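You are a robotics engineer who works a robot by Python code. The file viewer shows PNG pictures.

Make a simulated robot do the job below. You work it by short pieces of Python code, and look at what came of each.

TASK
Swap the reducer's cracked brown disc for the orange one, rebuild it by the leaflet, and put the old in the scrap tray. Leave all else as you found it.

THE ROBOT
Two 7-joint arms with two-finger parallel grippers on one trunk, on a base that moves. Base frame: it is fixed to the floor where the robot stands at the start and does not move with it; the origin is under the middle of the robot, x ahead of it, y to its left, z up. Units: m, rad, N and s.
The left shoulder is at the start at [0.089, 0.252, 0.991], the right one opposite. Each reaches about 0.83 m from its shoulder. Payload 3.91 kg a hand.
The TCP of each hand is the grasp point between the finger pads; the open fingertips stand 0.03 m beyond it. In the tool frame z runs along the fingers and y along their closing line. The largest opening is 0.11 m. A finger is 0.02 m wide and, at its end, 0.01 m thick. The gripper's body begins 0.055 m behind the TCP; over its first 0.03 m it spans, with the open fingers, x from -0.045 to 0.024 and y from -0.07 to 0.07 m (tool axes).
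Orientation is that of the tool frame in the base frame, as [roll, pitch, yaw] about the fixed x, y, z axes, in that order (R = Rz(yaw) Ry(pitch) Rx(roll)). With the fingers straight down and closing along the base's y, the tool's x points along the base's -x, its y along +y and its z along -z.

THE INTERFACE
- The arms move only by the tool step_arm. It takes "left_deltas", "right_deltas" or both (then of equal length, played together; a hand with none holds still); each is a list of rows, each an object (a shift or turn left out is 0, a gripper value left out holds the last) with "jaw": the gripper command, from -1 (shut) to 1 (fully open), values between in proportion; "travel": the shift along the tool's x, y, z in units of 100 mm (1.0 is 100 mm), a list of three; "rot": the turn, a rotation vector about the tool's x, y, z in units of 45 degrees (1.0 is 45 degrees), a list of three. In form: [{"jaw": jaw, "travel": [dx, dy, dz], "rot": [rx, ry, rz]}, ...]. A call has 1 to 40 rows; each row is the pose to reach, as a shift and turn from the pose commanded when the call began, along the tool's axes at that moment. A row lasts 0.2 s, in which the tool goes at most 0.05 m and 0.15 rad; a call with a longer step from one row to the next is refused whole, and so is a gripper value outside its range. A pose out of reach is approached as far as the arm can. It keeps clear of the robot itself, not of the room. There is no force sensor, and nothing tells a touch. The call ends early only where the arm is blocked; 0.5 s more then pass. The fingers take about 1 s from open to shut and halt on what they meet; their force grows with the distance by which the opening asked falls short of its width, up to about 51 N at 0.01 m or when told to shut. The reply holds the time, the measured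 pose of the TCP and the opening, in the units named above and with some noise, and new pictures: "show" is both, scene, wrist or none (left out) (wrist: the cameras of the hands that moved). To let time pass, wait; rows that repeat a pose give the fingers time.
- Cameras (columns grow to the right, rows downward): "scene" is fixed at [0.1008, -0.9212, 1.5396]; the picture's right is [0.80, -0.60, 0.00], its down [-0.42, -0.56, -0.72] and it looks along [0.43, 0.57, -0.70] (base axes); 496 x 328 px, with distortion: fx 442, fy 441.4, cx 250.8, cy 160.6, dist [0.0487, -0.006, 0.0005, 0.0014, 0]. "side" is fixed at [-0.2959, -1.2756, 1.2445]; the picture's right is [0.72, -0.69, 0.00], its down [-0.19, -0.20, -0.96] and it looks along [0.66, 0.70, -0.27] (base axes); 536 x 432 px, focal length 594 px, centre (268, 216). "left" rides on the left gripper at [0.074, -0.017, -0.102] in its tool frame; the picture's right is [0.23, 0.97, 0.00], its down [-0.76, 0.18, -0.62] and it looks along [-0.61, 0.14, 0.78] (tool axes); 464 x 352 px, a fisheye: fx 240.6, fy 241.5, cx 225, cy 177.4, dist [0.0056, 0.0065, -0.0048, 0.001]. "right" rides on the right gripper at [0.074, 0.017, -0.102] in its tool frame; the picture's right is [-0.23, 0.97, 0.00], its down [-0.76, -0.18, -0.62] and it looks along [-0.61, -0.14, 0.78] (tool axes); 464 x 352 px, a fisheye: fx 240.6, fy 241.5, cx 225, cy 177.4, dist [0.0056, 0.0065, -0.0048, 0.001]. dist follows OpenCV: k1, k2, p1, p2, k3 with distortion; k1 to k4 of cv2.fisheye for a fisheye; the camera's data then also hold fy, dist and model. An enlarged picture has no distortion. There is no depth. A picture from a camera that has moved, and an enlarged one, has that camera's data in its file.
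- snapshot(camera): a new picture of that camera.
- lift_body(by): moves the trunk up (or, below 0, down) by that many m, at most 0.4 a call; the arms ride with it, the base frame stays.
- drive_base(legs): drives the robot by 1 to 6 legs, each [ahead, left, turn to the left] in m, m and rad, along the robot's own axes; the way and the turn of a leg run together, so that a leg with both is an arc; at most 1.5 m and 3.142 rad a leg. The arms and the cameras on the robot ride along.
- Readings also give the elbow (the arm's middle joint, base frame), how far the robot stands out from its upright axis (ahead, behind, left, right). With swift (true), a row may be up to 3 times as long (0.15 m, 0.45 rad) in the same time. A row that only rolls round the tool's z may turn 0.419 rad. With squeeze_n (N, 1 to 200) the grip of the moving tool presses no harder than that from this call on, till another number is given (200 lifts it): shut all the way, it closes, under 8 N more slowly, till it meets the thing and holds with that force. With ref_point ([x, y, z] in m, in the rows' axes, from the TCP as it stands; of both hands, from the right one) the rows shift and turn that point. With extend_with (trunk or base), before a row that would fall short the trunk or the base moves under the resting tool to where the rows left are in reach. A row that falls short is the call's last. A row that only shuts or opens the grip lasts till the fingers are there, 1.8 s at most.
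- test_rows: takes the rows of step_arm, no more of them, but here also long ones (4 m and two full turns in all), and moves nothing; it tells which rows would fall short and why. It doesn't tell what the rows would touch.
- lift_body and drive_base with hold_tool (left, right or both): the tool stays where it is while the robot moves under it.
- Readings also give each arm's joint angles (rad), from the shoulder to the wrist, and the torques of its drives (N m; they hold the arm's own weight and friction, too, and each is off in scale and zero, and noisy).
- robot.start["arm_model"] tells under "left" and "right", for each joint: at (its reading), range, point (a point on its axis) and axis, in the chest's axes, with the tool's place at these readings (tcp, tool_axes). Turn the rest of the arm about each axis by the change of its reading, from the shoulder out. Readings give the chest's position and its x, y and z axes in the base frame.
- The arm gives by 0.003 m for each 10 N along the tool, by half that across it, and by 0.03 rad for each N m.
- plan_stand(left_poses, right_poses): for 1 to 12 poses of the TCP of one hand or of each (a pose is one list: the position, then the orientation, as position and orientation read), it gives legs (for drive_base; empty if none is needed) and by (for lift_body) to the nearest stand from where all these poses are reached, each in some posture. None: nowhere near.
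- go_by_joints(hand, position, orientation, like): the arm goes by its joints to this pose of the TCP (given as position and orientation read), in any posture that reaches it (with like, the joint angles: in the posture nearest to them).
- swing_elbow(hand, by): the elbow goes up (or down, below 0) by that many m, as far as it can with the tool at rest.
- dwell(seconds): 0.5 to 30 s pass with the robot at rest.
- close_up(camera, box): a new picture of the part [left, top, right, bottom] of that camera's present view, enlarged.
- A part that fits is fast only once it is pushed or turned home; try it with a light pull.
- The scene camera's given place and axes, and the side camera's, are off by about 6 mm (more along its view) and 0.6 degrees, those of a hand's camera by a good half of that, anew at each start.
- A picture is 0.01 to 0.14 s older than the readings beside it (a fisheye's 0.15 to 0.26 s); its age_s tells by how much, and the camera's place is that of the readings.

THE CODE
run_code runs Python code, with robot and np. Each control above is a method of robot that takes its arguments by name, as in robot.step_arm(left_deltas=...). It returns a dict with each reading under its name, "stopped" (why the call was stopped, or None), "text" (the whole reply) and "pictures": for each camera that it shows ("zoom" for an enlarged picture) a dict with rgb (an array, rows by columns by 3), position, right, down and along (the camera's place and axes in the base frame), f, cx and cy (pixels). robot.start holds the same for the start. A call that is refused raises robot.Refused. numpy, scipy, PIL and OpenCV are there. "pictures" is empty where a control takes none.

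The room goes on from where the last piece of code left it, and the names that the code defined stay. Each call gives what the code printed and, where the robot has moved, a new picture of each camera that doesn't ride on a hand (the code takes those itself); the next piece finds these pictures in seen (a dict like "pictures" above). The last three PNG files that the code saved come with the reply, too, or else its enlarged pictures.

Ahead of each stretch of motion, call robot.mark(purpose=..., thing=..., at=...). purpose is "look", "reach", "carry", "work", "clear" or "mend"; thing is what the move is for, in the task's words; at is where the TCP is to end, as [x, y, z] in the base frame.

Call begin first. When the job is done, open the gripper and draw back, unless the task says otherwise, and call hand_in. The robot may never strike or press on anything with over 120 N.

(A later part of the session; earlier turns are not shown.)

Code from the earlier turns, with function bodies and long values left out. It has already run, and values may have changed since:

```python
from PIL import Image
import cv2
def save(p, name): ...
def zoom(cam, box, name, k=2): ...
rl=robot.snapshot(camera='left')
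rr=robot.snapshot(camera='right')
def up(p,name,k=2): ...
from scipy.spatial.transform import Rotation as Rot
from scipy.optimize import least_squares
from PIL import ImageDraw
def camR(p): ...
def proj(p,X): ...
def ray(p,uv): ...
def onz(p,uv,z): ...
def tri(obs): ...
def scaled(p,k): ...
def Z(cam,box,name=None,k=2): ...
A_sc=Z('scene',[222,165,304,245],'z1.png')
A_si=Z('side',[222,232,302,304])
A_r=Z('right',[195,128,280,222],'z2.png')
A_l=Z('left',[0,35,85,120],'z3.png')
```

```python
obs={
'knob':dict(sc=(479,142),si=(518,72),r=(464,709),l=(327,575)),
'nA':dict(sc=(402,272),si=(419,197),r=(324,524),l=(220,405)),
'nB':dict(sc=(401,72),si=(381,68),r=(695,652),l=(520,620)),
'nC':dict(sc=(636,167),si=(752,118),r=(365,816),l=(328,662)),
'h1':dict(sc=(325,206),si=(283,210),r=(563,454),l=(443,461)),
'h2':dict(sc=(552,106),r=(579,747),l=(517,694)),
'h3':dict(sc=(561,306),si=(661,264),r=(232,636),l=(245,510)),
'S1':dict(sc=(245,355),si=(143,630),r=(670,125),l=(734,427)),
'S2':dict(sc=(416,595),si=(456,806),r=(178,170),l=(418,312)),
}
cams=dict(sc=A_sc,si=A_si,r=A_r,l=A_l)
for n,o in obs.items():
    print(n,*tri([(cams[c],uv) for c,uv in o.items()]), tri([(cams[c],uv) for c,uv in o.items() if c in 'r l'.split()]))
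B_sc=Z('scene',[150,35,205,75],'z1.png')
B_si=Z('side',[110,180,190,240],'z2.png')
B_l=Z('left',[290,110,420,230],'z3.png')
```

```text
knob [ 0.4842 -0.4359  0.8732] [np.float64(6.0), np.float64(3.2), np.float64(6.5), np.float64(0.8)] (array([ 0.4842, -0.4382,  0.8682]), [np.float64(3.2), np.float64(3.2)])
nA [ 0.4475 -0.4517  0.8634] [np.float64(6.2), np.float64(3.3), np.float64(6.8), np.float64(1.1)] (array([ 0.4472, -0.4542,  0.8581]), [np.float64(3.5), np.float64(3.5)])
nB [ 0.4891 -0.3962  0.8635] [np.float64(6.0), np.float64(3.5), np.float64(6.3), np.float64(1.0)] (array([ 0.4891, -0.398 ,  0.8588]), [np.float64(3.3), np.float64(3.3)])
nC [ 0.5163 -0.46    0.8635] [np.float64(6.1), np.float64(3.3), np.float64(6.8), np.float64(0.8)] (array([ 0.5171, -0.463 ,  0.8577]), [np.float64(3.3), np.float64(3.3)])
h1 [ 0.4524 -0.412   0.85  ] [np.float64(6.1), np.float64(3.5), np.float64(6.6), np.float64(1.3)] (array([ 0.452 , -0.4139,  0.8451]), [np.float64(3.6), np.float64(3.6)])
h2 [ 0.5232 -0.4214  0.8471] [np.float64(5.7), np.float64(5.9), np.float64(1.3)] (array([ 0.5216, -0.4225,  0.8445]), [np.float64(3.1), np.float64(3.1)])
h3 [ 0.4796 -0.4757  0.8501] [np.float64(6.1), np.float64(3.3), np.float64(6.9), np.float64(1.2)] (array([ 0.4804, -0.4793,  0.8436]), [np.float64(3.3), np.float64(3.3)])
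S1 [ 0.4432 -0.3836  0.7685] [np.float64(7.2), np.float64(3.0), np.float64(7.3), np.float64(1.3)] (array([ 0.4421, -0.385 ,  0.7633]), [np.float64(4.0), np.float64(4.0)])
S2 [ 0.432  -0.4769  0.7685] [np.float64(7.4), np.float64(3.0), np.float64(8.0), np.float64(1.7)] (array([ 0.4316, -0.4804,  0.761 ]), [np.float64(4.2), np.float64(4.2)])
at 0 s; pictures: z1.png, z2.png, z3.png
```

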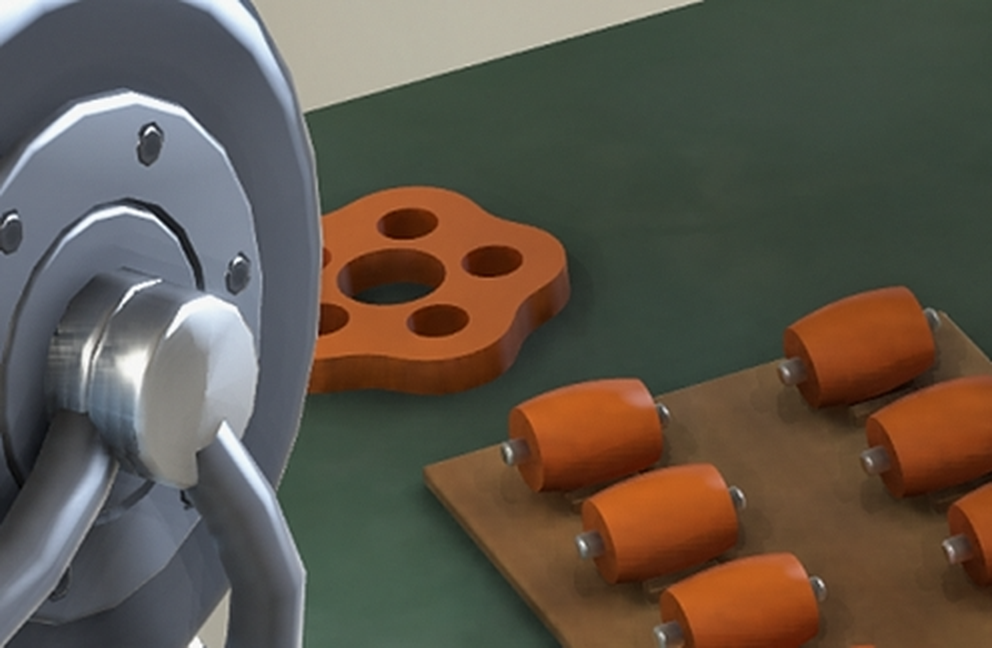

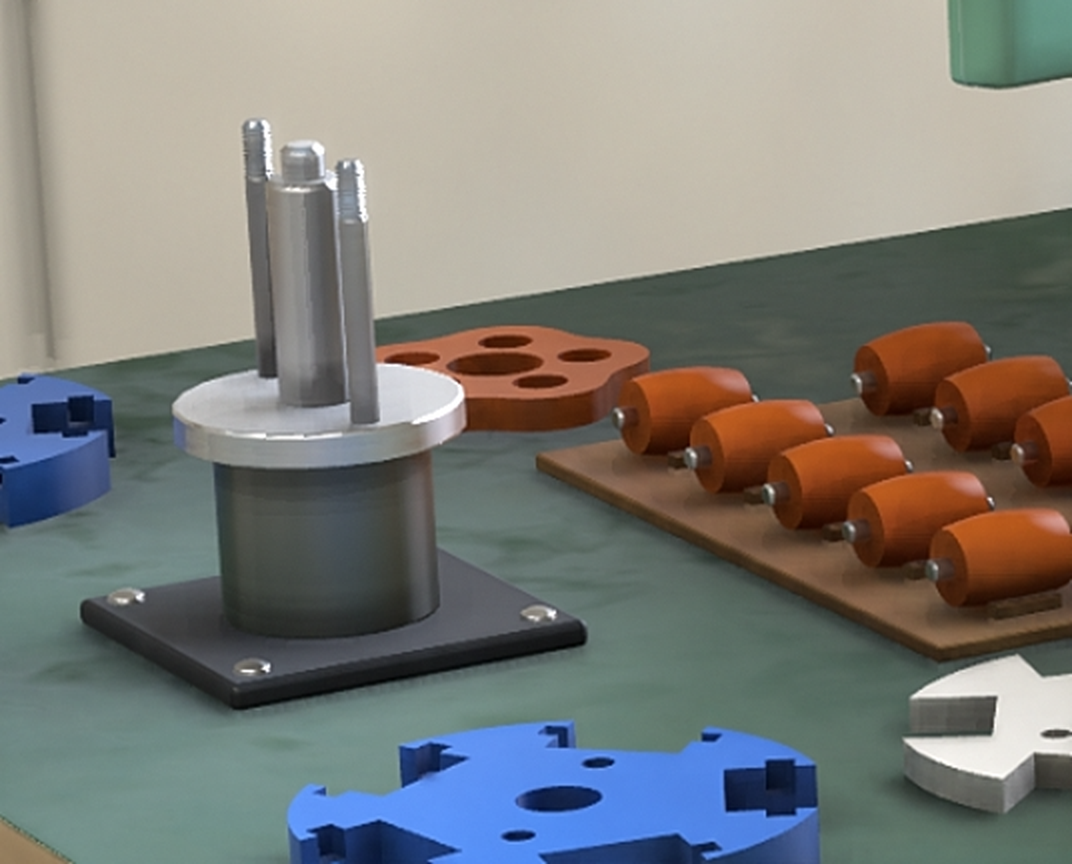

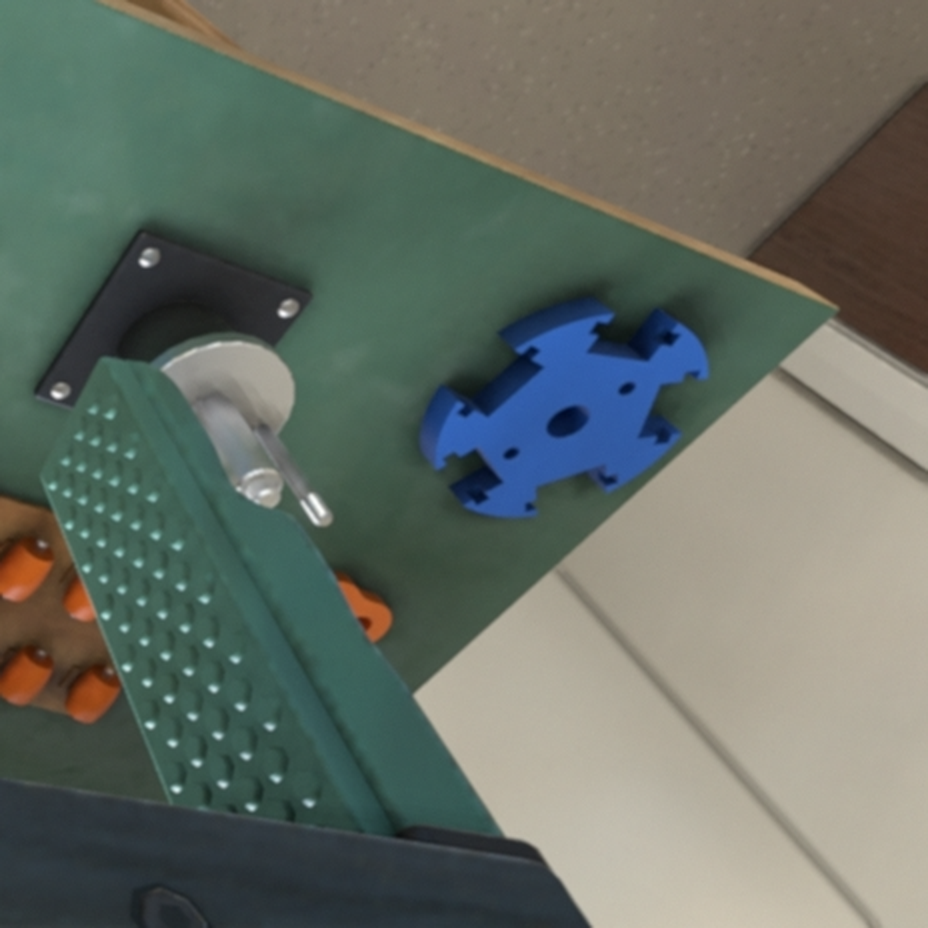

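```python
F_si=Z('side',[105,95,205,190],'z1.png')
F_sc=Z('scene',[130,130,220,200],'z2.png')
F_r=Z('right',[60,80,400,250],'z3.png',k=3)
```

```text
at 0 s; pictures: z1.png, z2.png, z3.png
```

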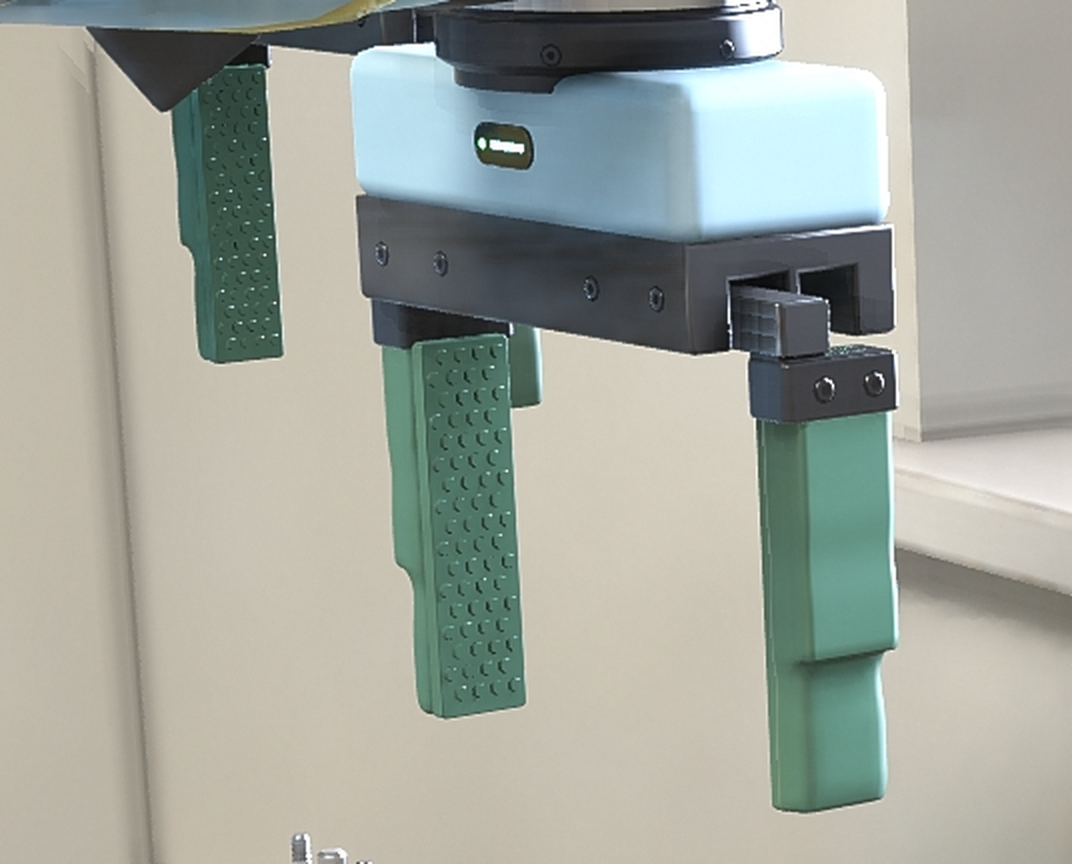

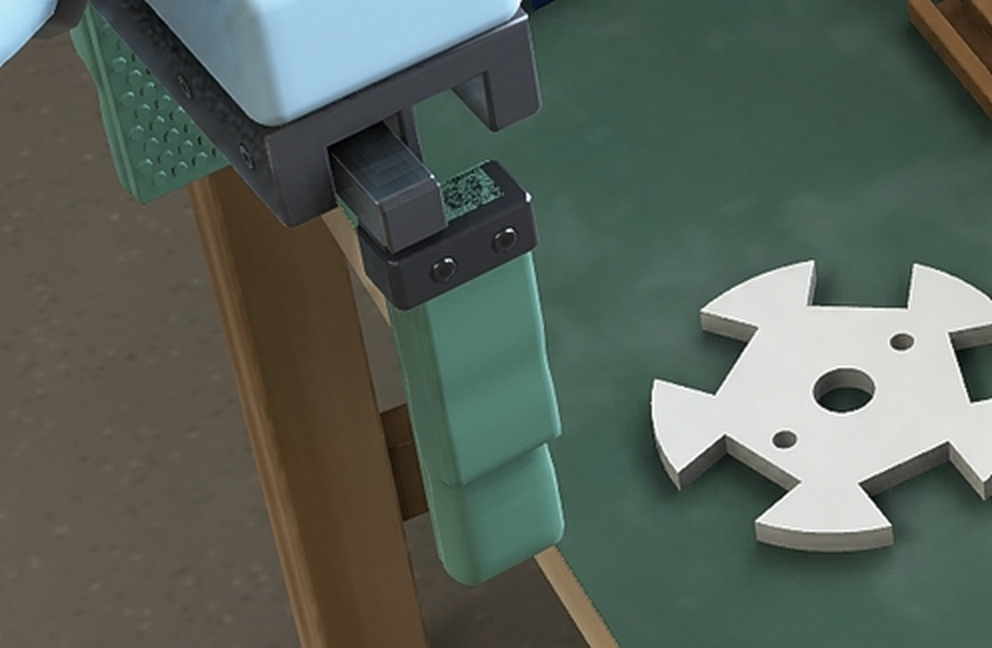

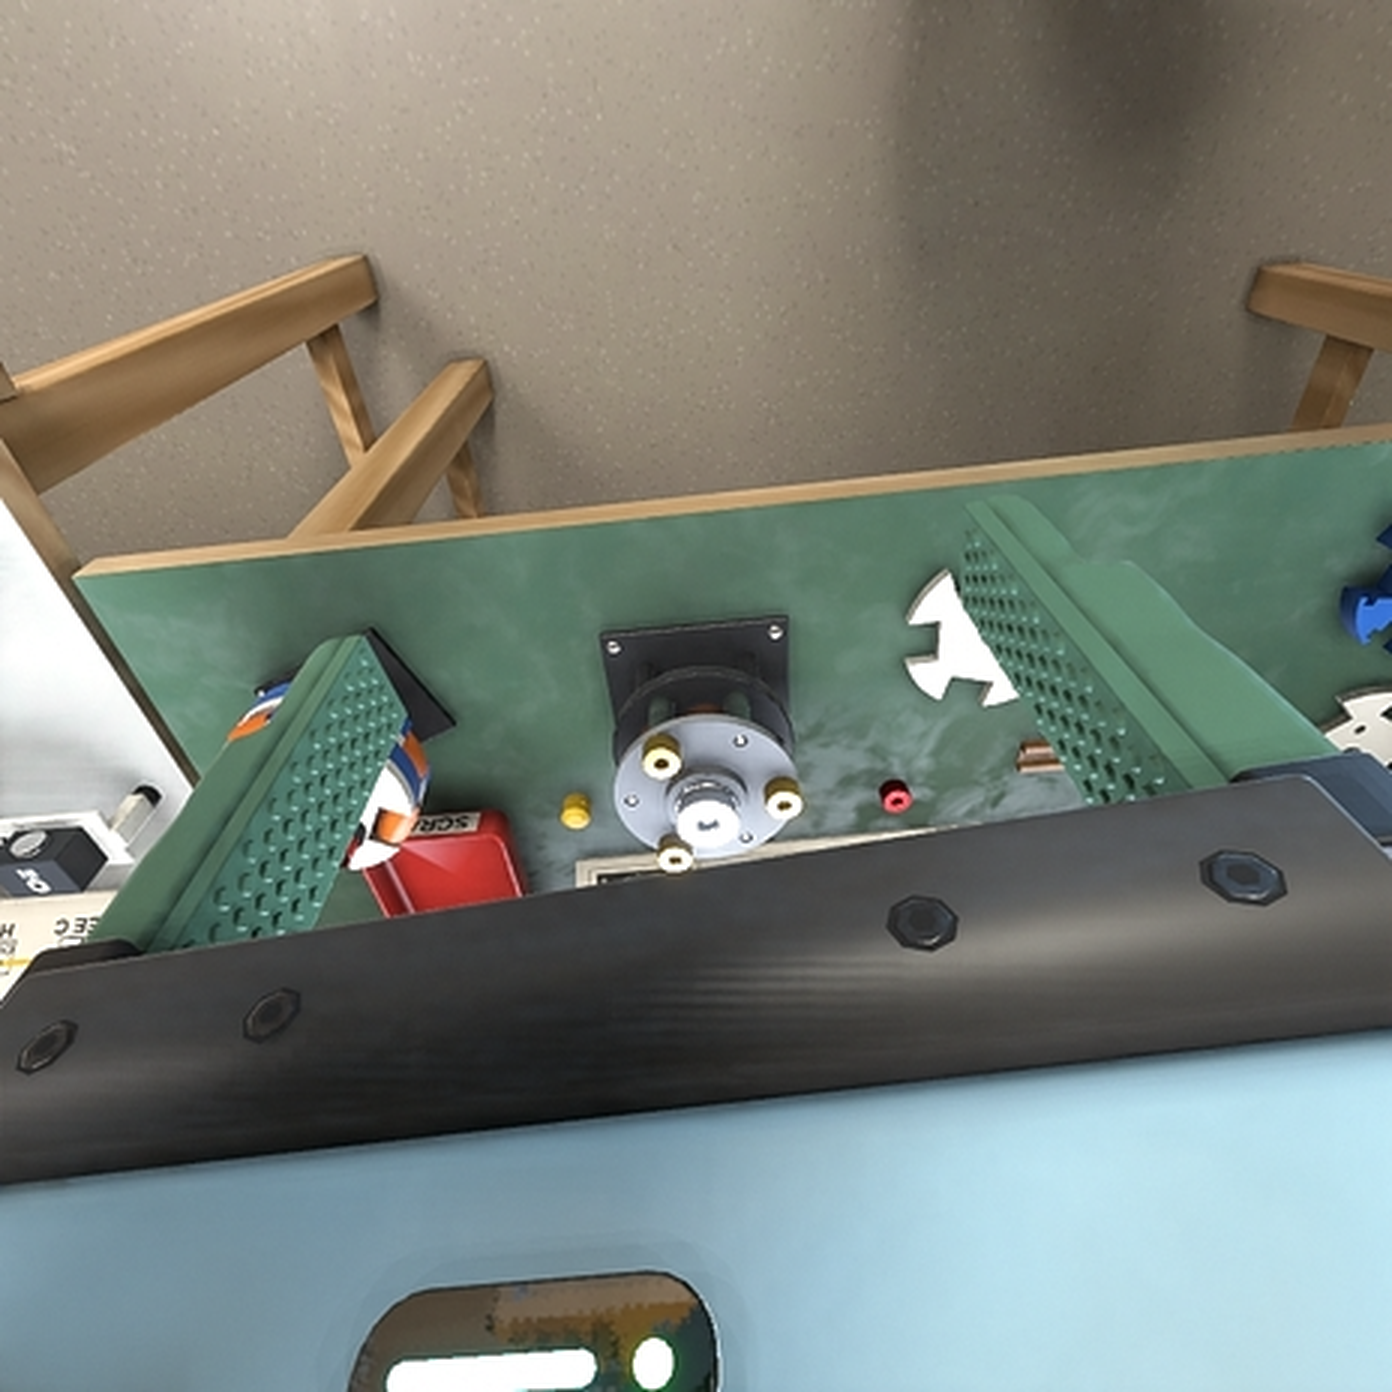

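```python
def pose_of(r,h):
    return np.array(r[h+'_position'],float), Rot.from_euler('xyz',r[h+'_orientation']).as_matrix()
def draw(p,polys,name,col=(255,0,0),pts=None,w=1):
    im=Image.fromarray(p['rgb']).copy(); d=ImageDraw.Draw(im)
    for P in polys:
        c=col
        if isinstance(P,tuple): P,c=P
        uv=proj(p,P); d.line([tuple(u) for u in uv],fill=c,width=w)
    if pts is not None:
        for u in proj(p,pts):
            d.line([u[0]-5,u[1],u[0]+5,u[1]],fill=col); d.line([u[0],u[1]-5,u[0],u[1]+5],fill=col)
    if name: im.save(name)
    return im
def fingers(P,R,op):
    out=[]
    for s in (-1,1):
        y0=s*op/2; y1=s*(op/2+.01)
        for L in ([[.01,y0,-.04],[.01,y0,.03],[-.01,y0,.03],[-.01,y0,-.04]],[[.01,y0,.03],[.01,y1,.03],[-.01,y1,.03],[-.01,y0,.03]]):
            L=np.array(L); L=np.vstack([np.linspace(L[i],L[i+1],8) for i in range(3)])
            out.append(P+L@R.T)
    return out
S0=robot.start
fr=fingers(*pose_of(S0,'right'),.11); fl=fingers(*pose_of(S0,'left'),.11)
a=draw(F_si,fr+fl,None); b=draw(F_sc,fr+fl,None)
im=Image.new('RGB',(a.width+b.width,a.height)); im.paste(a,(0,0)); im.paste(b,(a.width,0)); im.save('z1.png')
draw(F_r,fr,'z2.png')
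def ortho(p,x0,x1,y0,y1,z,res):
    xs=np.arange(x1,x0,-res); ys=np.arange(y1,y0,-res)
    X,Y=np.meshgrid(xs,ys,indexing='ij')
    uv=proj(p,np.c_[X.ravel(),Y.ravel(),np.full(X.size,z)]).astype(np.float32)
    return cv2.remap(p['rgb'],uv[:,0].reshape(X.shape),uv[:,1].reshape(X.shape),cv2.INTER_CUBIC)
def grid(img,x0,x1,y0,y1,res,step):
    im=Image.fromarray(img); d=ImageDraw.Draw(im,'RGBA')
    for x in np.arange(np.ceil(x0/step)*step,x1,step):
        v=(x1-x)/res; d.line([0,v,im.width,v],fill=(255,255,0,90)); d.text((2,v),'%.3f'%x,fill=(255,255,0))
    for y in np.arange(np.ceil(y0/step)*step,y1,step):
        u=(y1-y)/res; d.line([u,0,u,im.height],fill=(255,255,0,90)); d.text((u,2),'%.3f'%y,fill=(255,255,0))
    return im
bx=(0.3,0.9,-0.85,0.5)
a=grid(ortho(scaled(S0['pictures']['scene'],2),*bx,0.76,.001),*bx,.001,.05)
b=grid(ortho(scaled(rl['pictures']['left'],2),*bx,0.76,.001),*bx,.001,.05)
im=Image.new('RGB',(a.width,a.height*2)); im.paste(a,(0,0)); im.paste(b,(0,a.height)); im.save('z3.png')
```

```text
at 0 s; pictures: z2.png, z3.png
```

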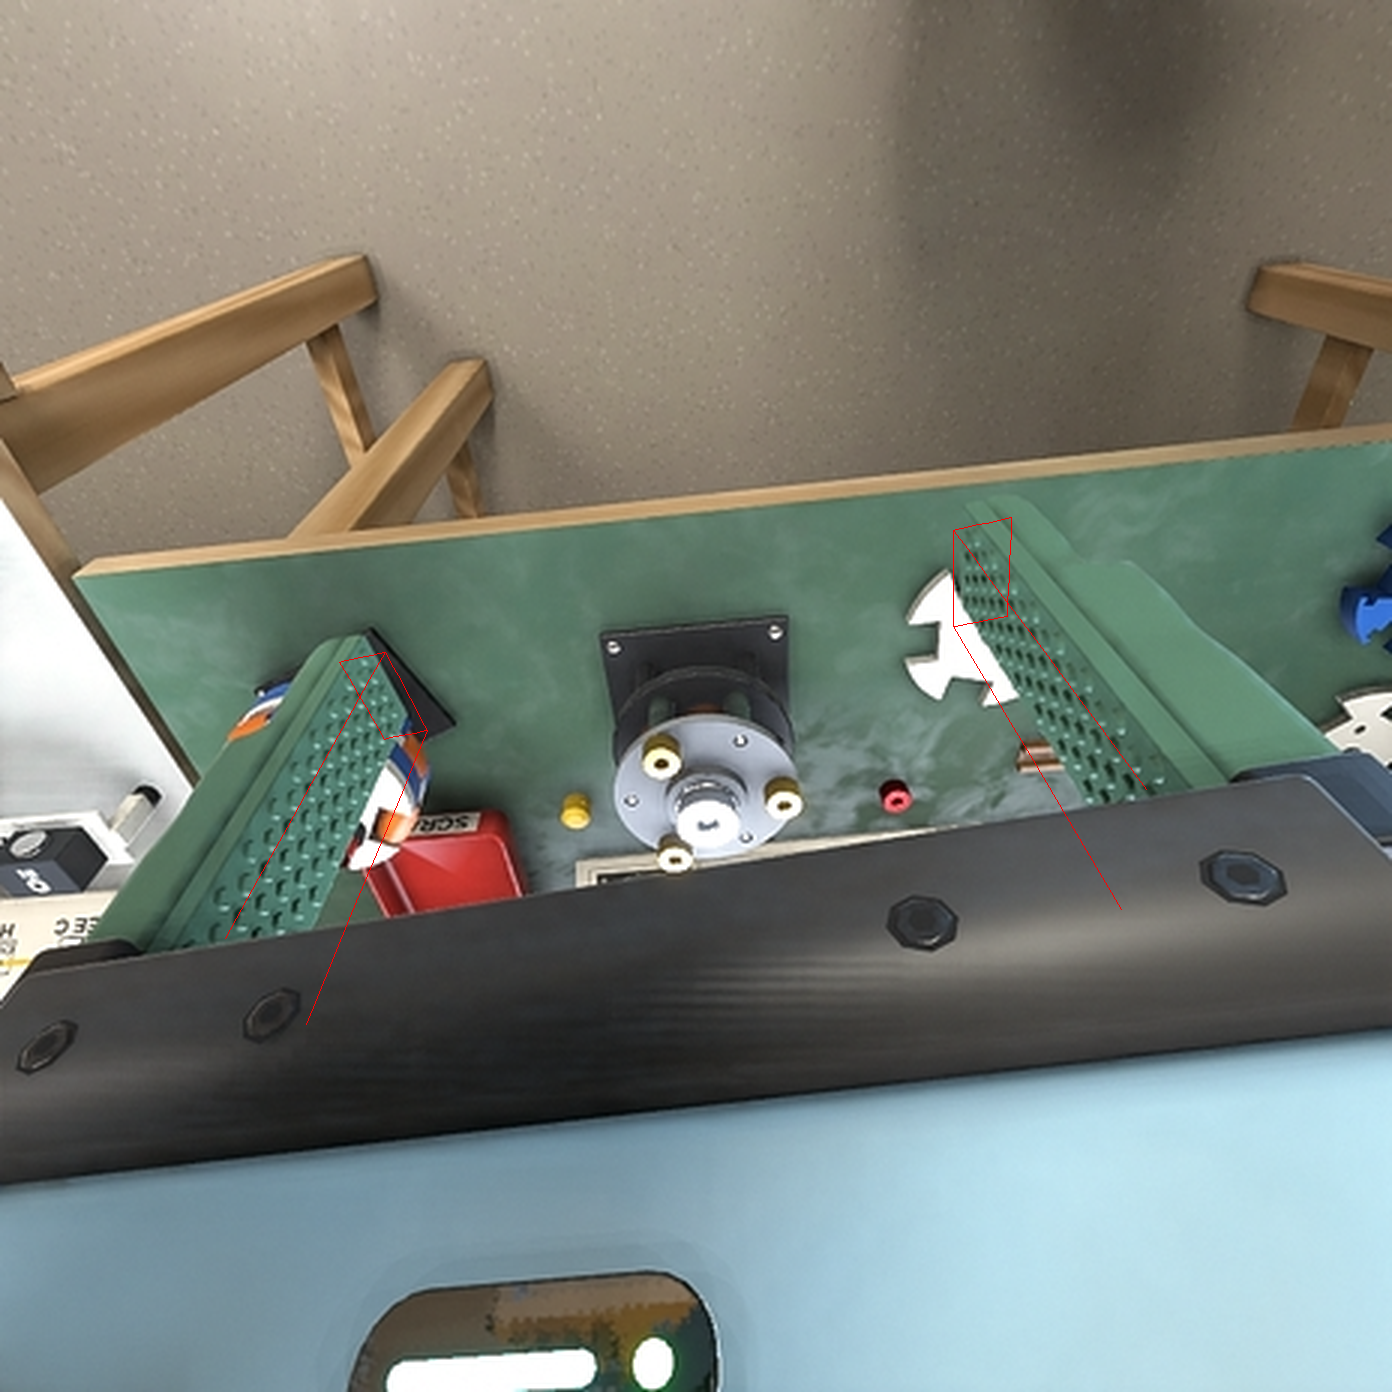

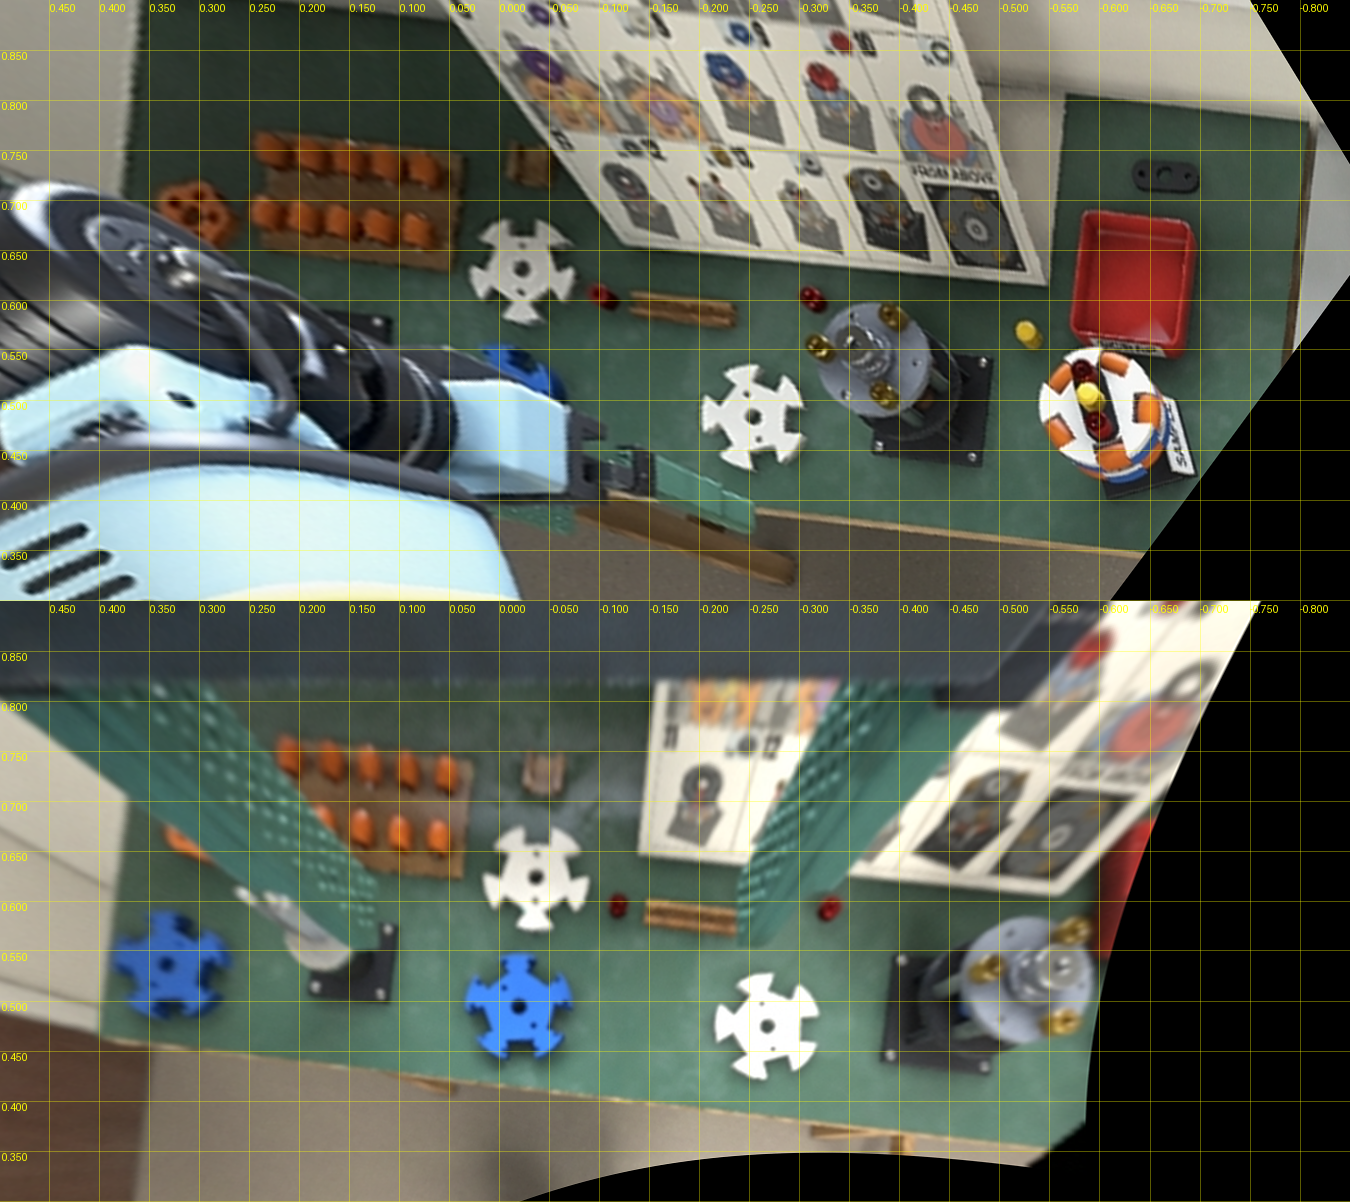

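View /workdir/runs/start0/z1.png

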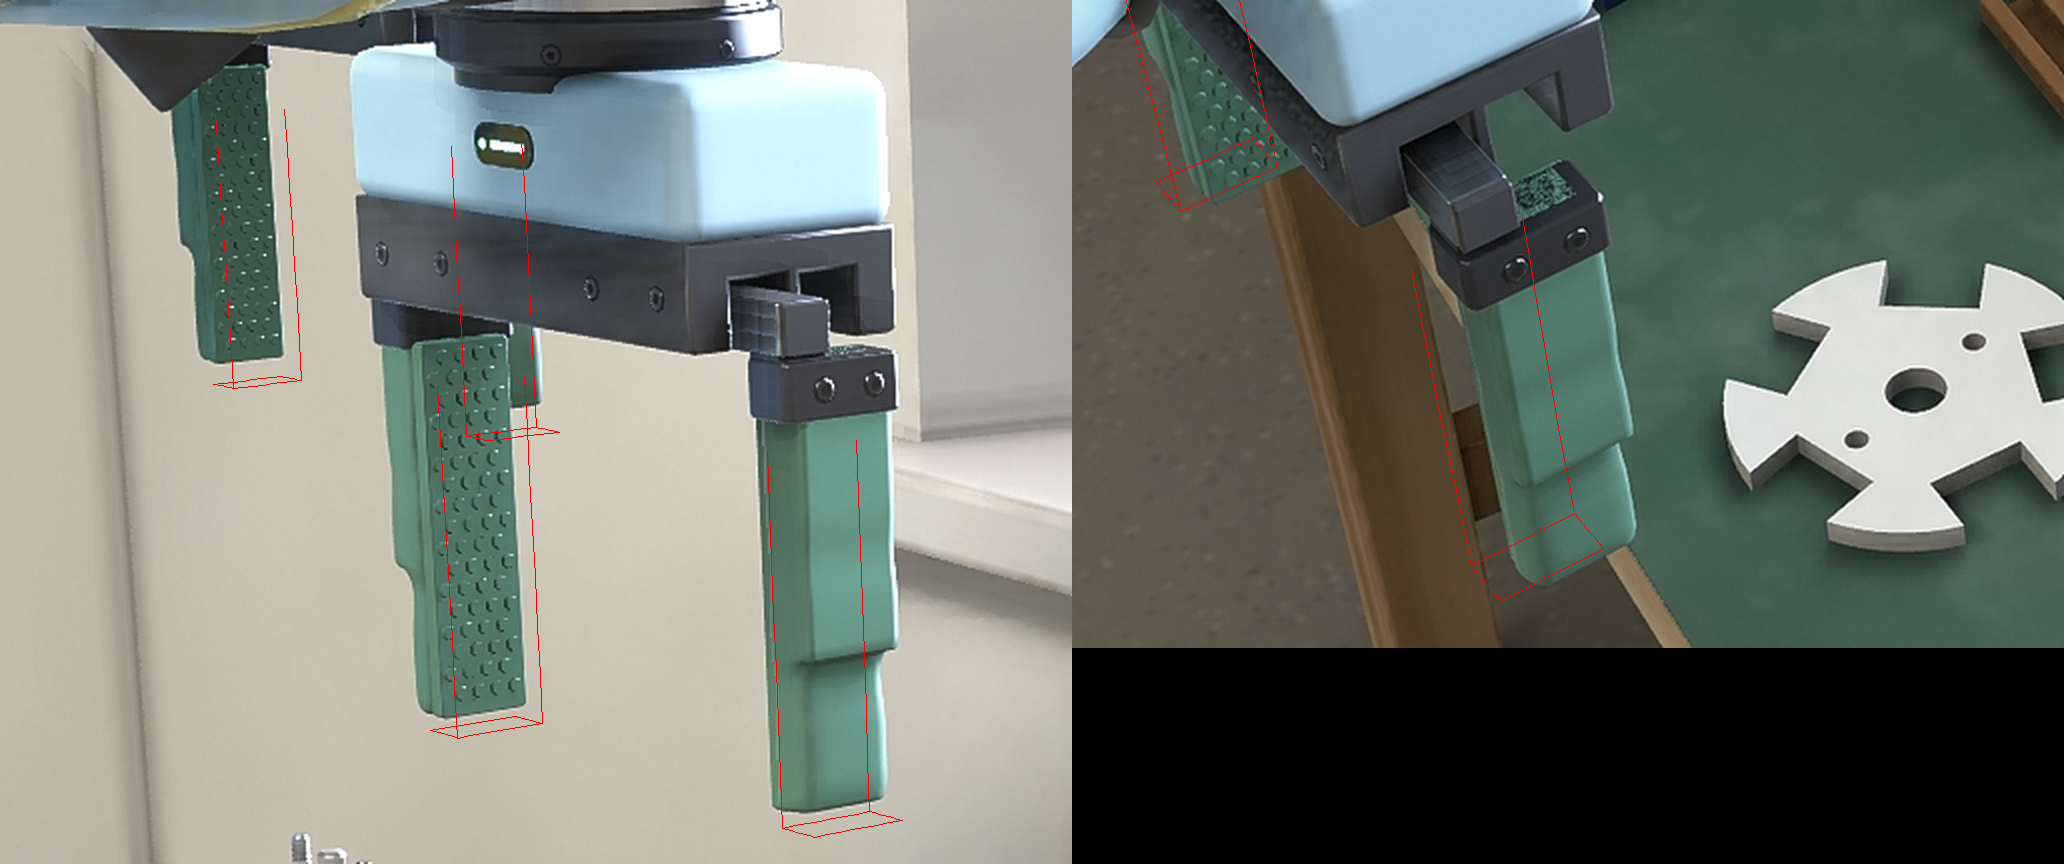

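```python
def tile(ims,name,cols=2):
    ims=[Image.fromarray(i['rgb']) if isinstance(i,dict) else i for i in ims]
    w=max(i.width for i in ims); h=max(i.height for i in ims); rows=(len(ims)+cols-1)//cols
    im=Image.new('RGB',(w*cols,h*rows))
    for k,i in enumerate(ims): im.paste(i,((k%cols)*w,(k//cols)*h))
    im.save(name)
T_r1=Z('right',[90,125,170,205],k=1); T_r2=Z('right',[285,85,365,165],k=1)
T_l1=Z('left',[80,95,160,175],k=1); T_l2=Z('left',[275,125,355,205],k=1)
tile([T_r1,T_r2,T_l1,T_l2],'c1.png')
print(T_r1['rgb'].shape)
F_l=Z('left',[30,100,400,290],'c2.png',k=3)
W_l=Z('left',[70,30,290,190],'c3.png',k=3)
```

```text
(464, 464, 3)
at 0 s; pictures: c1.png, c2.png, c3.png
```

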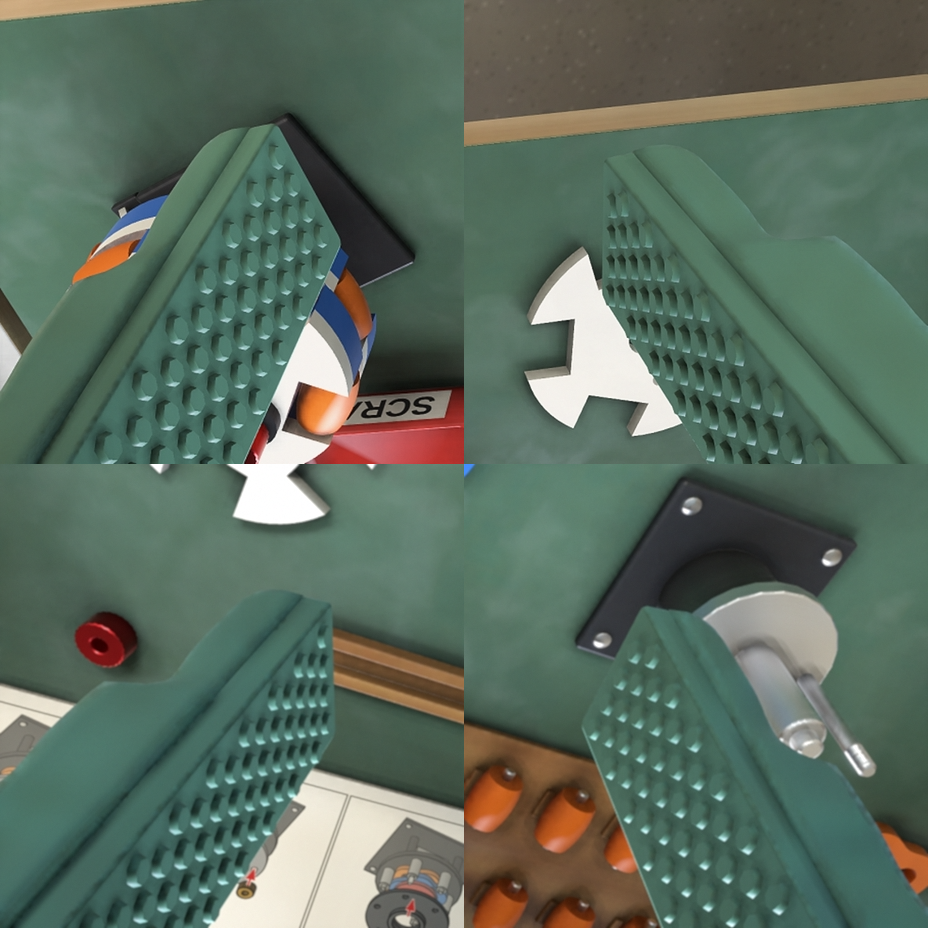

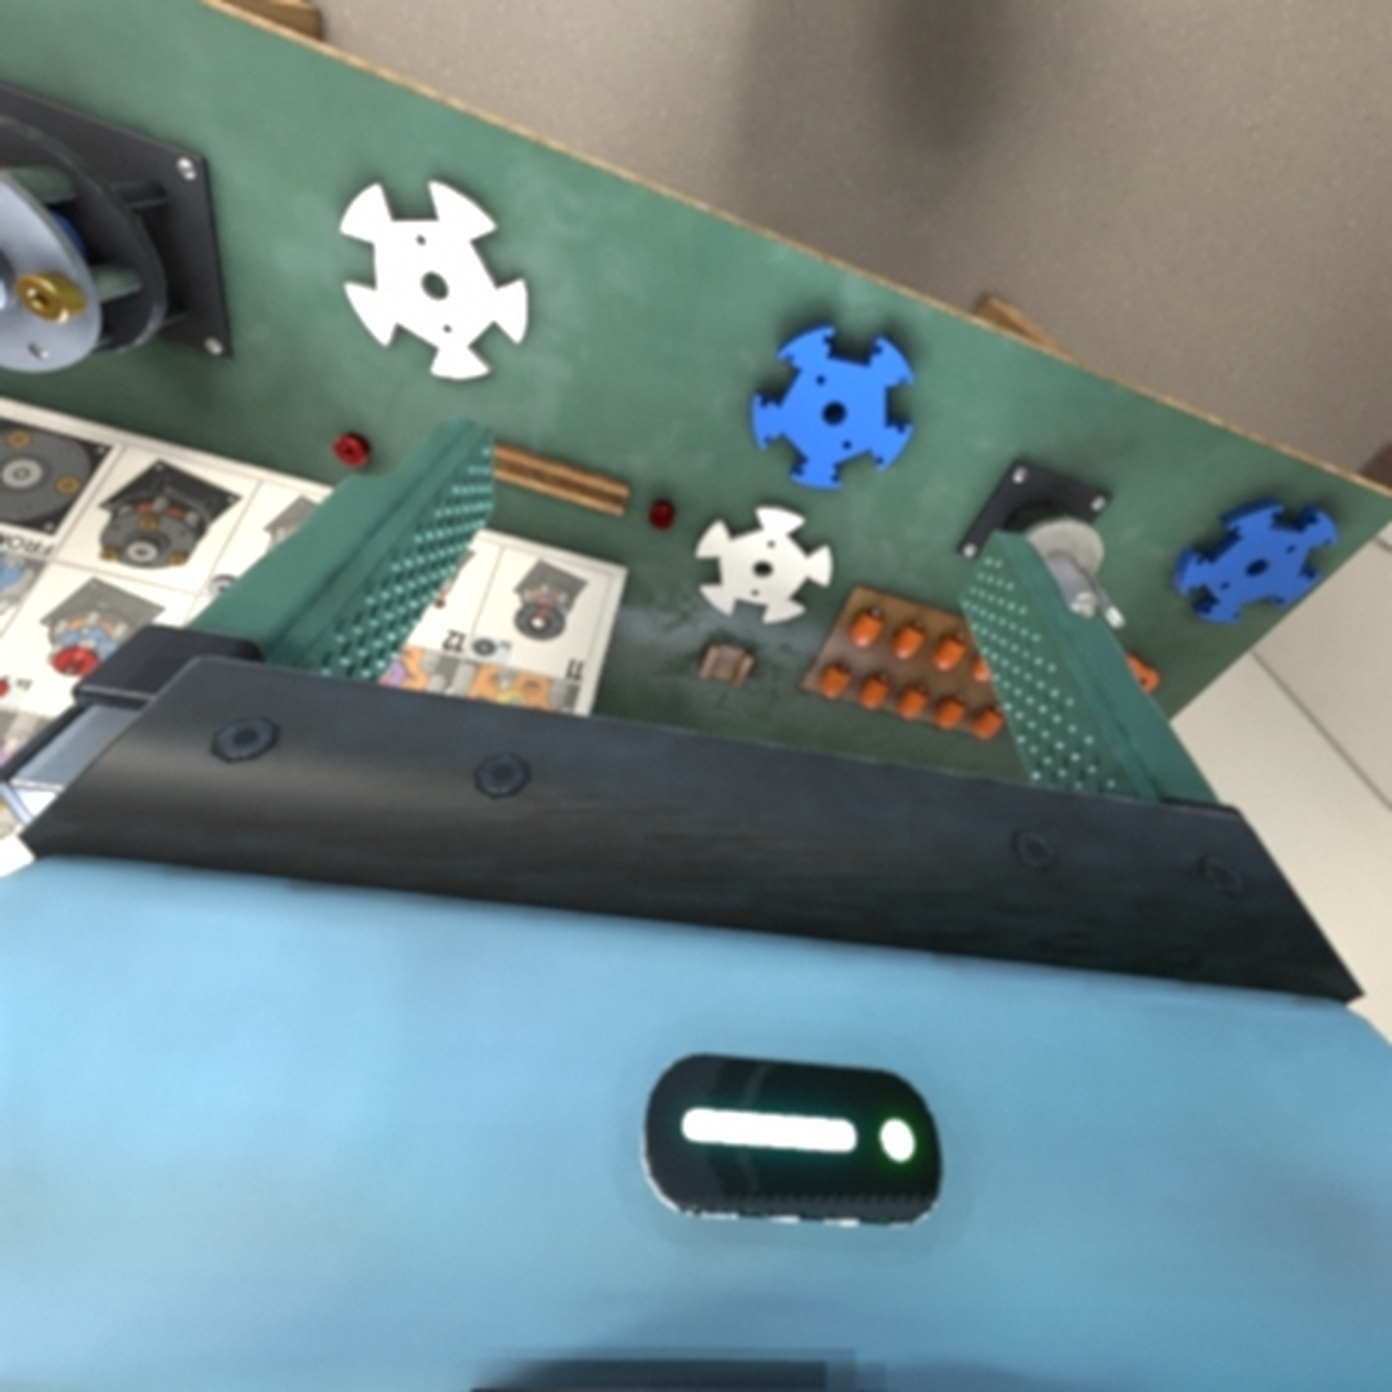

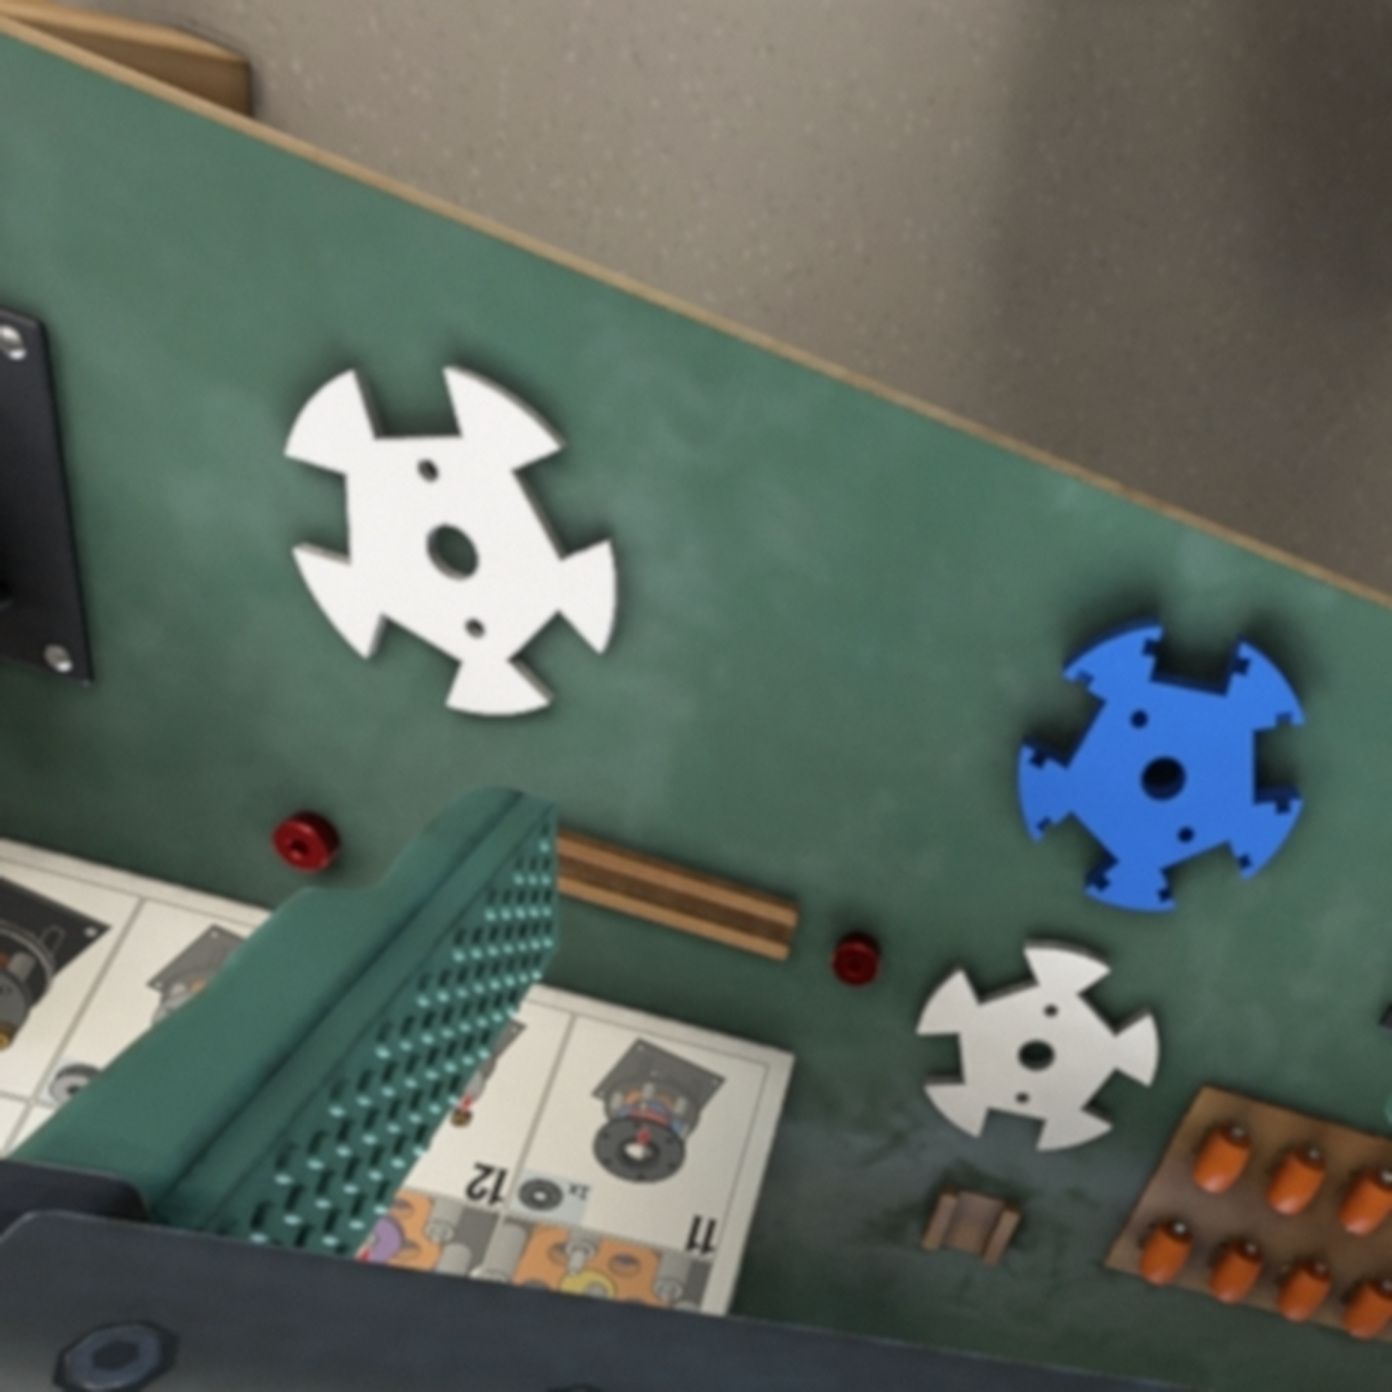

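```python
C_si=Z('side',[70,175,240,290]); C_sc=Z('scene',[150,30,270,130]); D_sc=Z('scene',[170,100,290,200])
OBS=[]  # (cam, pic, uv, point, sigma px, toolpose or None)
def slim(p): return {k:v for k,v in p.items() if k!='rgb'}
def add(cam,p,d,sig=1.5,tp=None):
    for n,uv in d.items(): OBS.append((cam,slim(p),np.array(uv,float),n,sig,tp))
nm=dict(sc='scene',si='side',r='right',l='left')
for n,o in obs.items():
    for c,uv in o.items(): add(nm[c],cams[c],{n:uv},2)
TR=pose_of(S0,'right'); TL=pose_of(S0,'left')
TR=pose_of(rr,'right') if 'right_position' in rr else TR
print(rr.keys())
def toolpose_from_cam(p,h):
    return None
add('right',T_r1,{'T+-':(277,124),'T--':(342,246)},2,TR); add('right',T_r2,{'T++':(141,159),'T-+':(139,292)},2,TR)
add('left',T_l1,{'T+-':(332,139),'T--':(334,274)},2,TL); add('left',T_l2,{'T++':(180,142),'T-+':(118,264)},2,TL)
add('right',F_r,{'Q-2':(47,1046),'Q-1':(272,1015),'Q+1':(922,923),'Q+2':(1242,877)},3,TR)
add('left',F_l,{'Q-2':(245,739),'Q-1':(502,775),'Q+1':(1033,849),'Q+2':(1221,875)},3,TL)
add('side',F_si,{'Q+2':(381,253),'Q+1':(440,263),'Q-1':(590,288),'Q-2':(656,298),'T++':(442,717),'T-+':(526,706),'T+-':(773,808)},2.5,TR)
add('side',F_si,{'T++':(219,363),'T-+':(284,357)},2.5,TL)
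add('scene',F_sc,{'Q-1':(184,85),'Q-2':(247,156),'T++':(143,204)},3,TR)
add('scene',F_sc,{'w1':(844,390),'w1n':(785,439),'w1f':(902,342)})
add('left',W_l,{'w1':(452,551),'w1n':(428,469),'w1f':(475,628),'w2':(1037,1055),'w2n':(1051,1011),'w2f':(1022,1098),'b1':(1163,778),'r1':(855,966),'r2':(299,847)},2)
add('side',C_si,{'w1':(847,640),'w1n':(806,659),'w1f':(886,621),'w2':(796,421),'w2n':(749,432),'w2f':(838,411),'b2':(199,288),'r1':(856,466)})
add('scene',C_sc,{'w2':(505,486),'w2n':(461,505),'w2f':(549,467),'r1':(555,592),'s3':(241,377)})
add('left',B_l,{'s2':(149,257),'s1':(288,308),'s3':(60,390),'b2':(567,421)},2)
add('side',B_si,{'s1':(126,596),'s2':(252,667),'s3':(538,613),'or':(495,363),'b1':(559,798)},2)
add('scene',B_sc,{'or':(391,277)},2); add('scene',D_sc,{'r2':(722,415)}); add('right',F_r,{'r2':(898,799)},2)
add('scene',A_sc,{'yc':(906,487)},2); add('right',A_r,{'yc':(60,698)},2)
CN=['scene','side','right','left']
CAL={c:np.zeros(6) for c in CN}
def corr(p,cam,c=None):
    c=CAL[cam] if c is None else c
    q=dict(p); R=camR(p)
    q['position']=p['position']+R.T@c[:3]
    R2=Rot.from_rotvec(c[3:]).as_matrix()@R
    q['right'],q['down'],q['along']=R2
    return q
PTS={}
def toolpt(n,g):
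    s=lambda ch:1 if ch=='+' else -1
    if n[0]=='T': return np.array([s(n[1])*g[0],s(n[2])*g[1],g[2]])
    return np.array([g[3],s(n[1])*g[4+int(n[2])-1],g[6]])
G0=np.array([.0105,.0555,.03,.022,.025,.045,-.06]); GS=np.array([.001,.0007,.0005,.01,.02,.02,.02])
GEO=G0.copy()
def bundle(verbose=True):
    global GEO
    names=sorted({o[3] for o in OBS if o[5] is None})
    names=[n for n in names if sum(o[3]==n for o in OBS)>1]
    for n in names:
        if n not in PTS: PTS[n]=tri([(corr(o[1],o[0]),o[2]) for o in OBS if o[3]==n])[0]
    use=[o for o in OBS if o[5] is not None or o[3] in names]
    x0=np.r_[np.concatenate([CAL[c] for c in CN]),GEO,np.concatenate([PTS[n] for n in names])]
    sg=np.r_[[.006,.006,.009,.01,.01,.01]*2,[.0035,.0035,.005,.006,.006,.006]*2]
    def f(x):
        cal={c:x[6*i:6*i+6] for i,c in enumerate(CN)}; g=x[24:31]; P=dict(zip(names,x[31:].reshape(-1,3)))
        out=[]; cache={}
        for cam,p,uv,n,sig,tp in use:
            X=P[n] if tp is None else tp[0]+tp[1]@toolpt(n,g)
            out.append((proj(corr(p,cam,cal[cam]),X)[0]-uv)/sig)
        return np.r_[np.concatenate(out),x[:24]/sg,(g-G0)/GS]
    s=least_squares(f,x0,loss='soft_l1',x_scale=1e-3)
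    x=s.x; cov=np.linalg.inv(s.jac.T@s.jac); sd=np.sqrt(np.diag(cov))
    for i,c in enumerate(CN): CAL[c]=x[6*i:6*i+6]; print(c,CAL[c]*1000,sd[6*i:6*i+6]*1000)
    GEO=x[24:31]; print('geo',GEO)
    for i,n in enumerate(names):
        PTS[n]=x[31+3*i:34+3*i]
        if verbose: print(n,PTS[n],sd[31+3*i:34+3*i]*1000)
    r=s.fun[:2*len(use)].reshape(-1,2); print('rms',np.sqrt((r**2).mean()))
    for o,e in zip(use,r):
        if np.abs(e).max()>2: print('  res',o[0],o[3],e)
bundle()
```

```text
dict_keys(['stopped', 'text', 'taken', 'pictures'])
scene [ -1.2072  -4.0666  -4.689   10.5742   5.0442 -14.2628] [2.2592 1.2279 2.5629 1.762  2.6786 2.7694]
side [ 1.1437 -2.9194  1.3003  7.5758 -0.6085 -6.1247] [1.5851 1.7259 3.2201 1.7902 1.4352 2.8183]
right [ 1.0807  2.6015  5.1011  1.0982 -1.8806  1.7412] [0.2766 0.5783 0.7048 3.2658 1.9432 1.6861]
left [ 4.8862 -1.1103  3.9844 -6.8365  7.3976 -1.2616] [0.2756 0.609  0.7274 3.57   1.8232 1.2345]
geo [ 0.0098  0.056   0.03    0.0231  0.0252  0.046  -0.0645]
S1 [ 0.4414 -0.3832  0.7643] [1.1061 0.5907 1.0852]
S2 [ 0.4299 -0.4767  0.7645] [1.1027 0.6806 1.1097]
b1 [ 0.4883 -0.0191  0.7718] [1.2002 0.97   1.1794]
b2 [0.5298 0.3176 0.771 ] [1.8561 3.0465 1.9653]
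h1 [ 0.451  -0.4116  0.8462] [0.8609 0.5431 0.9429]
h2 [ 0.5198 -0.4202  0.8456] [1.0024 0.6434 1.1465]
h3 [ 0.4781 -0.4756  0.8461] [0.9266 0.6558 1.0263]
knob [ 0.4829 -0.4358  0.8692] [0.858  0.5843 0.9724]
nA [ 0.446  -0.4514  0.8597] [0.8349 0.5795 0.9303]
nB [ 0.4878 -0.396   0.8595] [0.8748 0.5601 0.9765]
nC [ 0.5149 -0.46    0.8593] [0.9423 0.6517 1.0679]
or [0.6707 0.2894 0.7645] [2.2085 2.9771 1.8688]
r1 [ 0.5889 -0.1149  0.7697] [1.4011 0.8899 1.3745]
r2 [ 0.5849 -0.3219  0.7704] [1.3291 0.7049 1.4716]
s1 [0.5108 0.1814 0.7646] [1.5157 1.8991 1.5045]
s2 [0.5031 0.1179 0.7646] [1.4003 1.5393 1.3868]
s3 [0.5664 0.1099 0.7644] [1.5359 1.5857 1.4574]
w1 [ 0.4703 -0.2613  0.7655] [1.1083 0.5775 1.0913]
w1f [ 0.4927 -0.2557  0.7653] [1.1377 0.5977 1.1383]
w1n [ 0.448  -0.2667  0.7657] [1.0924 0.5684 1.0611]
w2 [ 0.6174 -0.0347  0.7643] [1.5991 1.1536 1.4929]
w2f [ 0.6402 -0.0355  0.7642] [1.5978 1.1867 1.5478]
w2n [ 0.5943 -0.0338  0.7644] [1.4642 1.0916 1.429 ]
yc [ 0.5479 -0.5359  0.7768] [1.4028 0.9478 1.5351]
rms 0.41124236657773633
  res right T-+ [0.2632 3.3274]
at 0 s; pictures: 035_zoom.png, 036_zoom.png, 037_zoom.png
```

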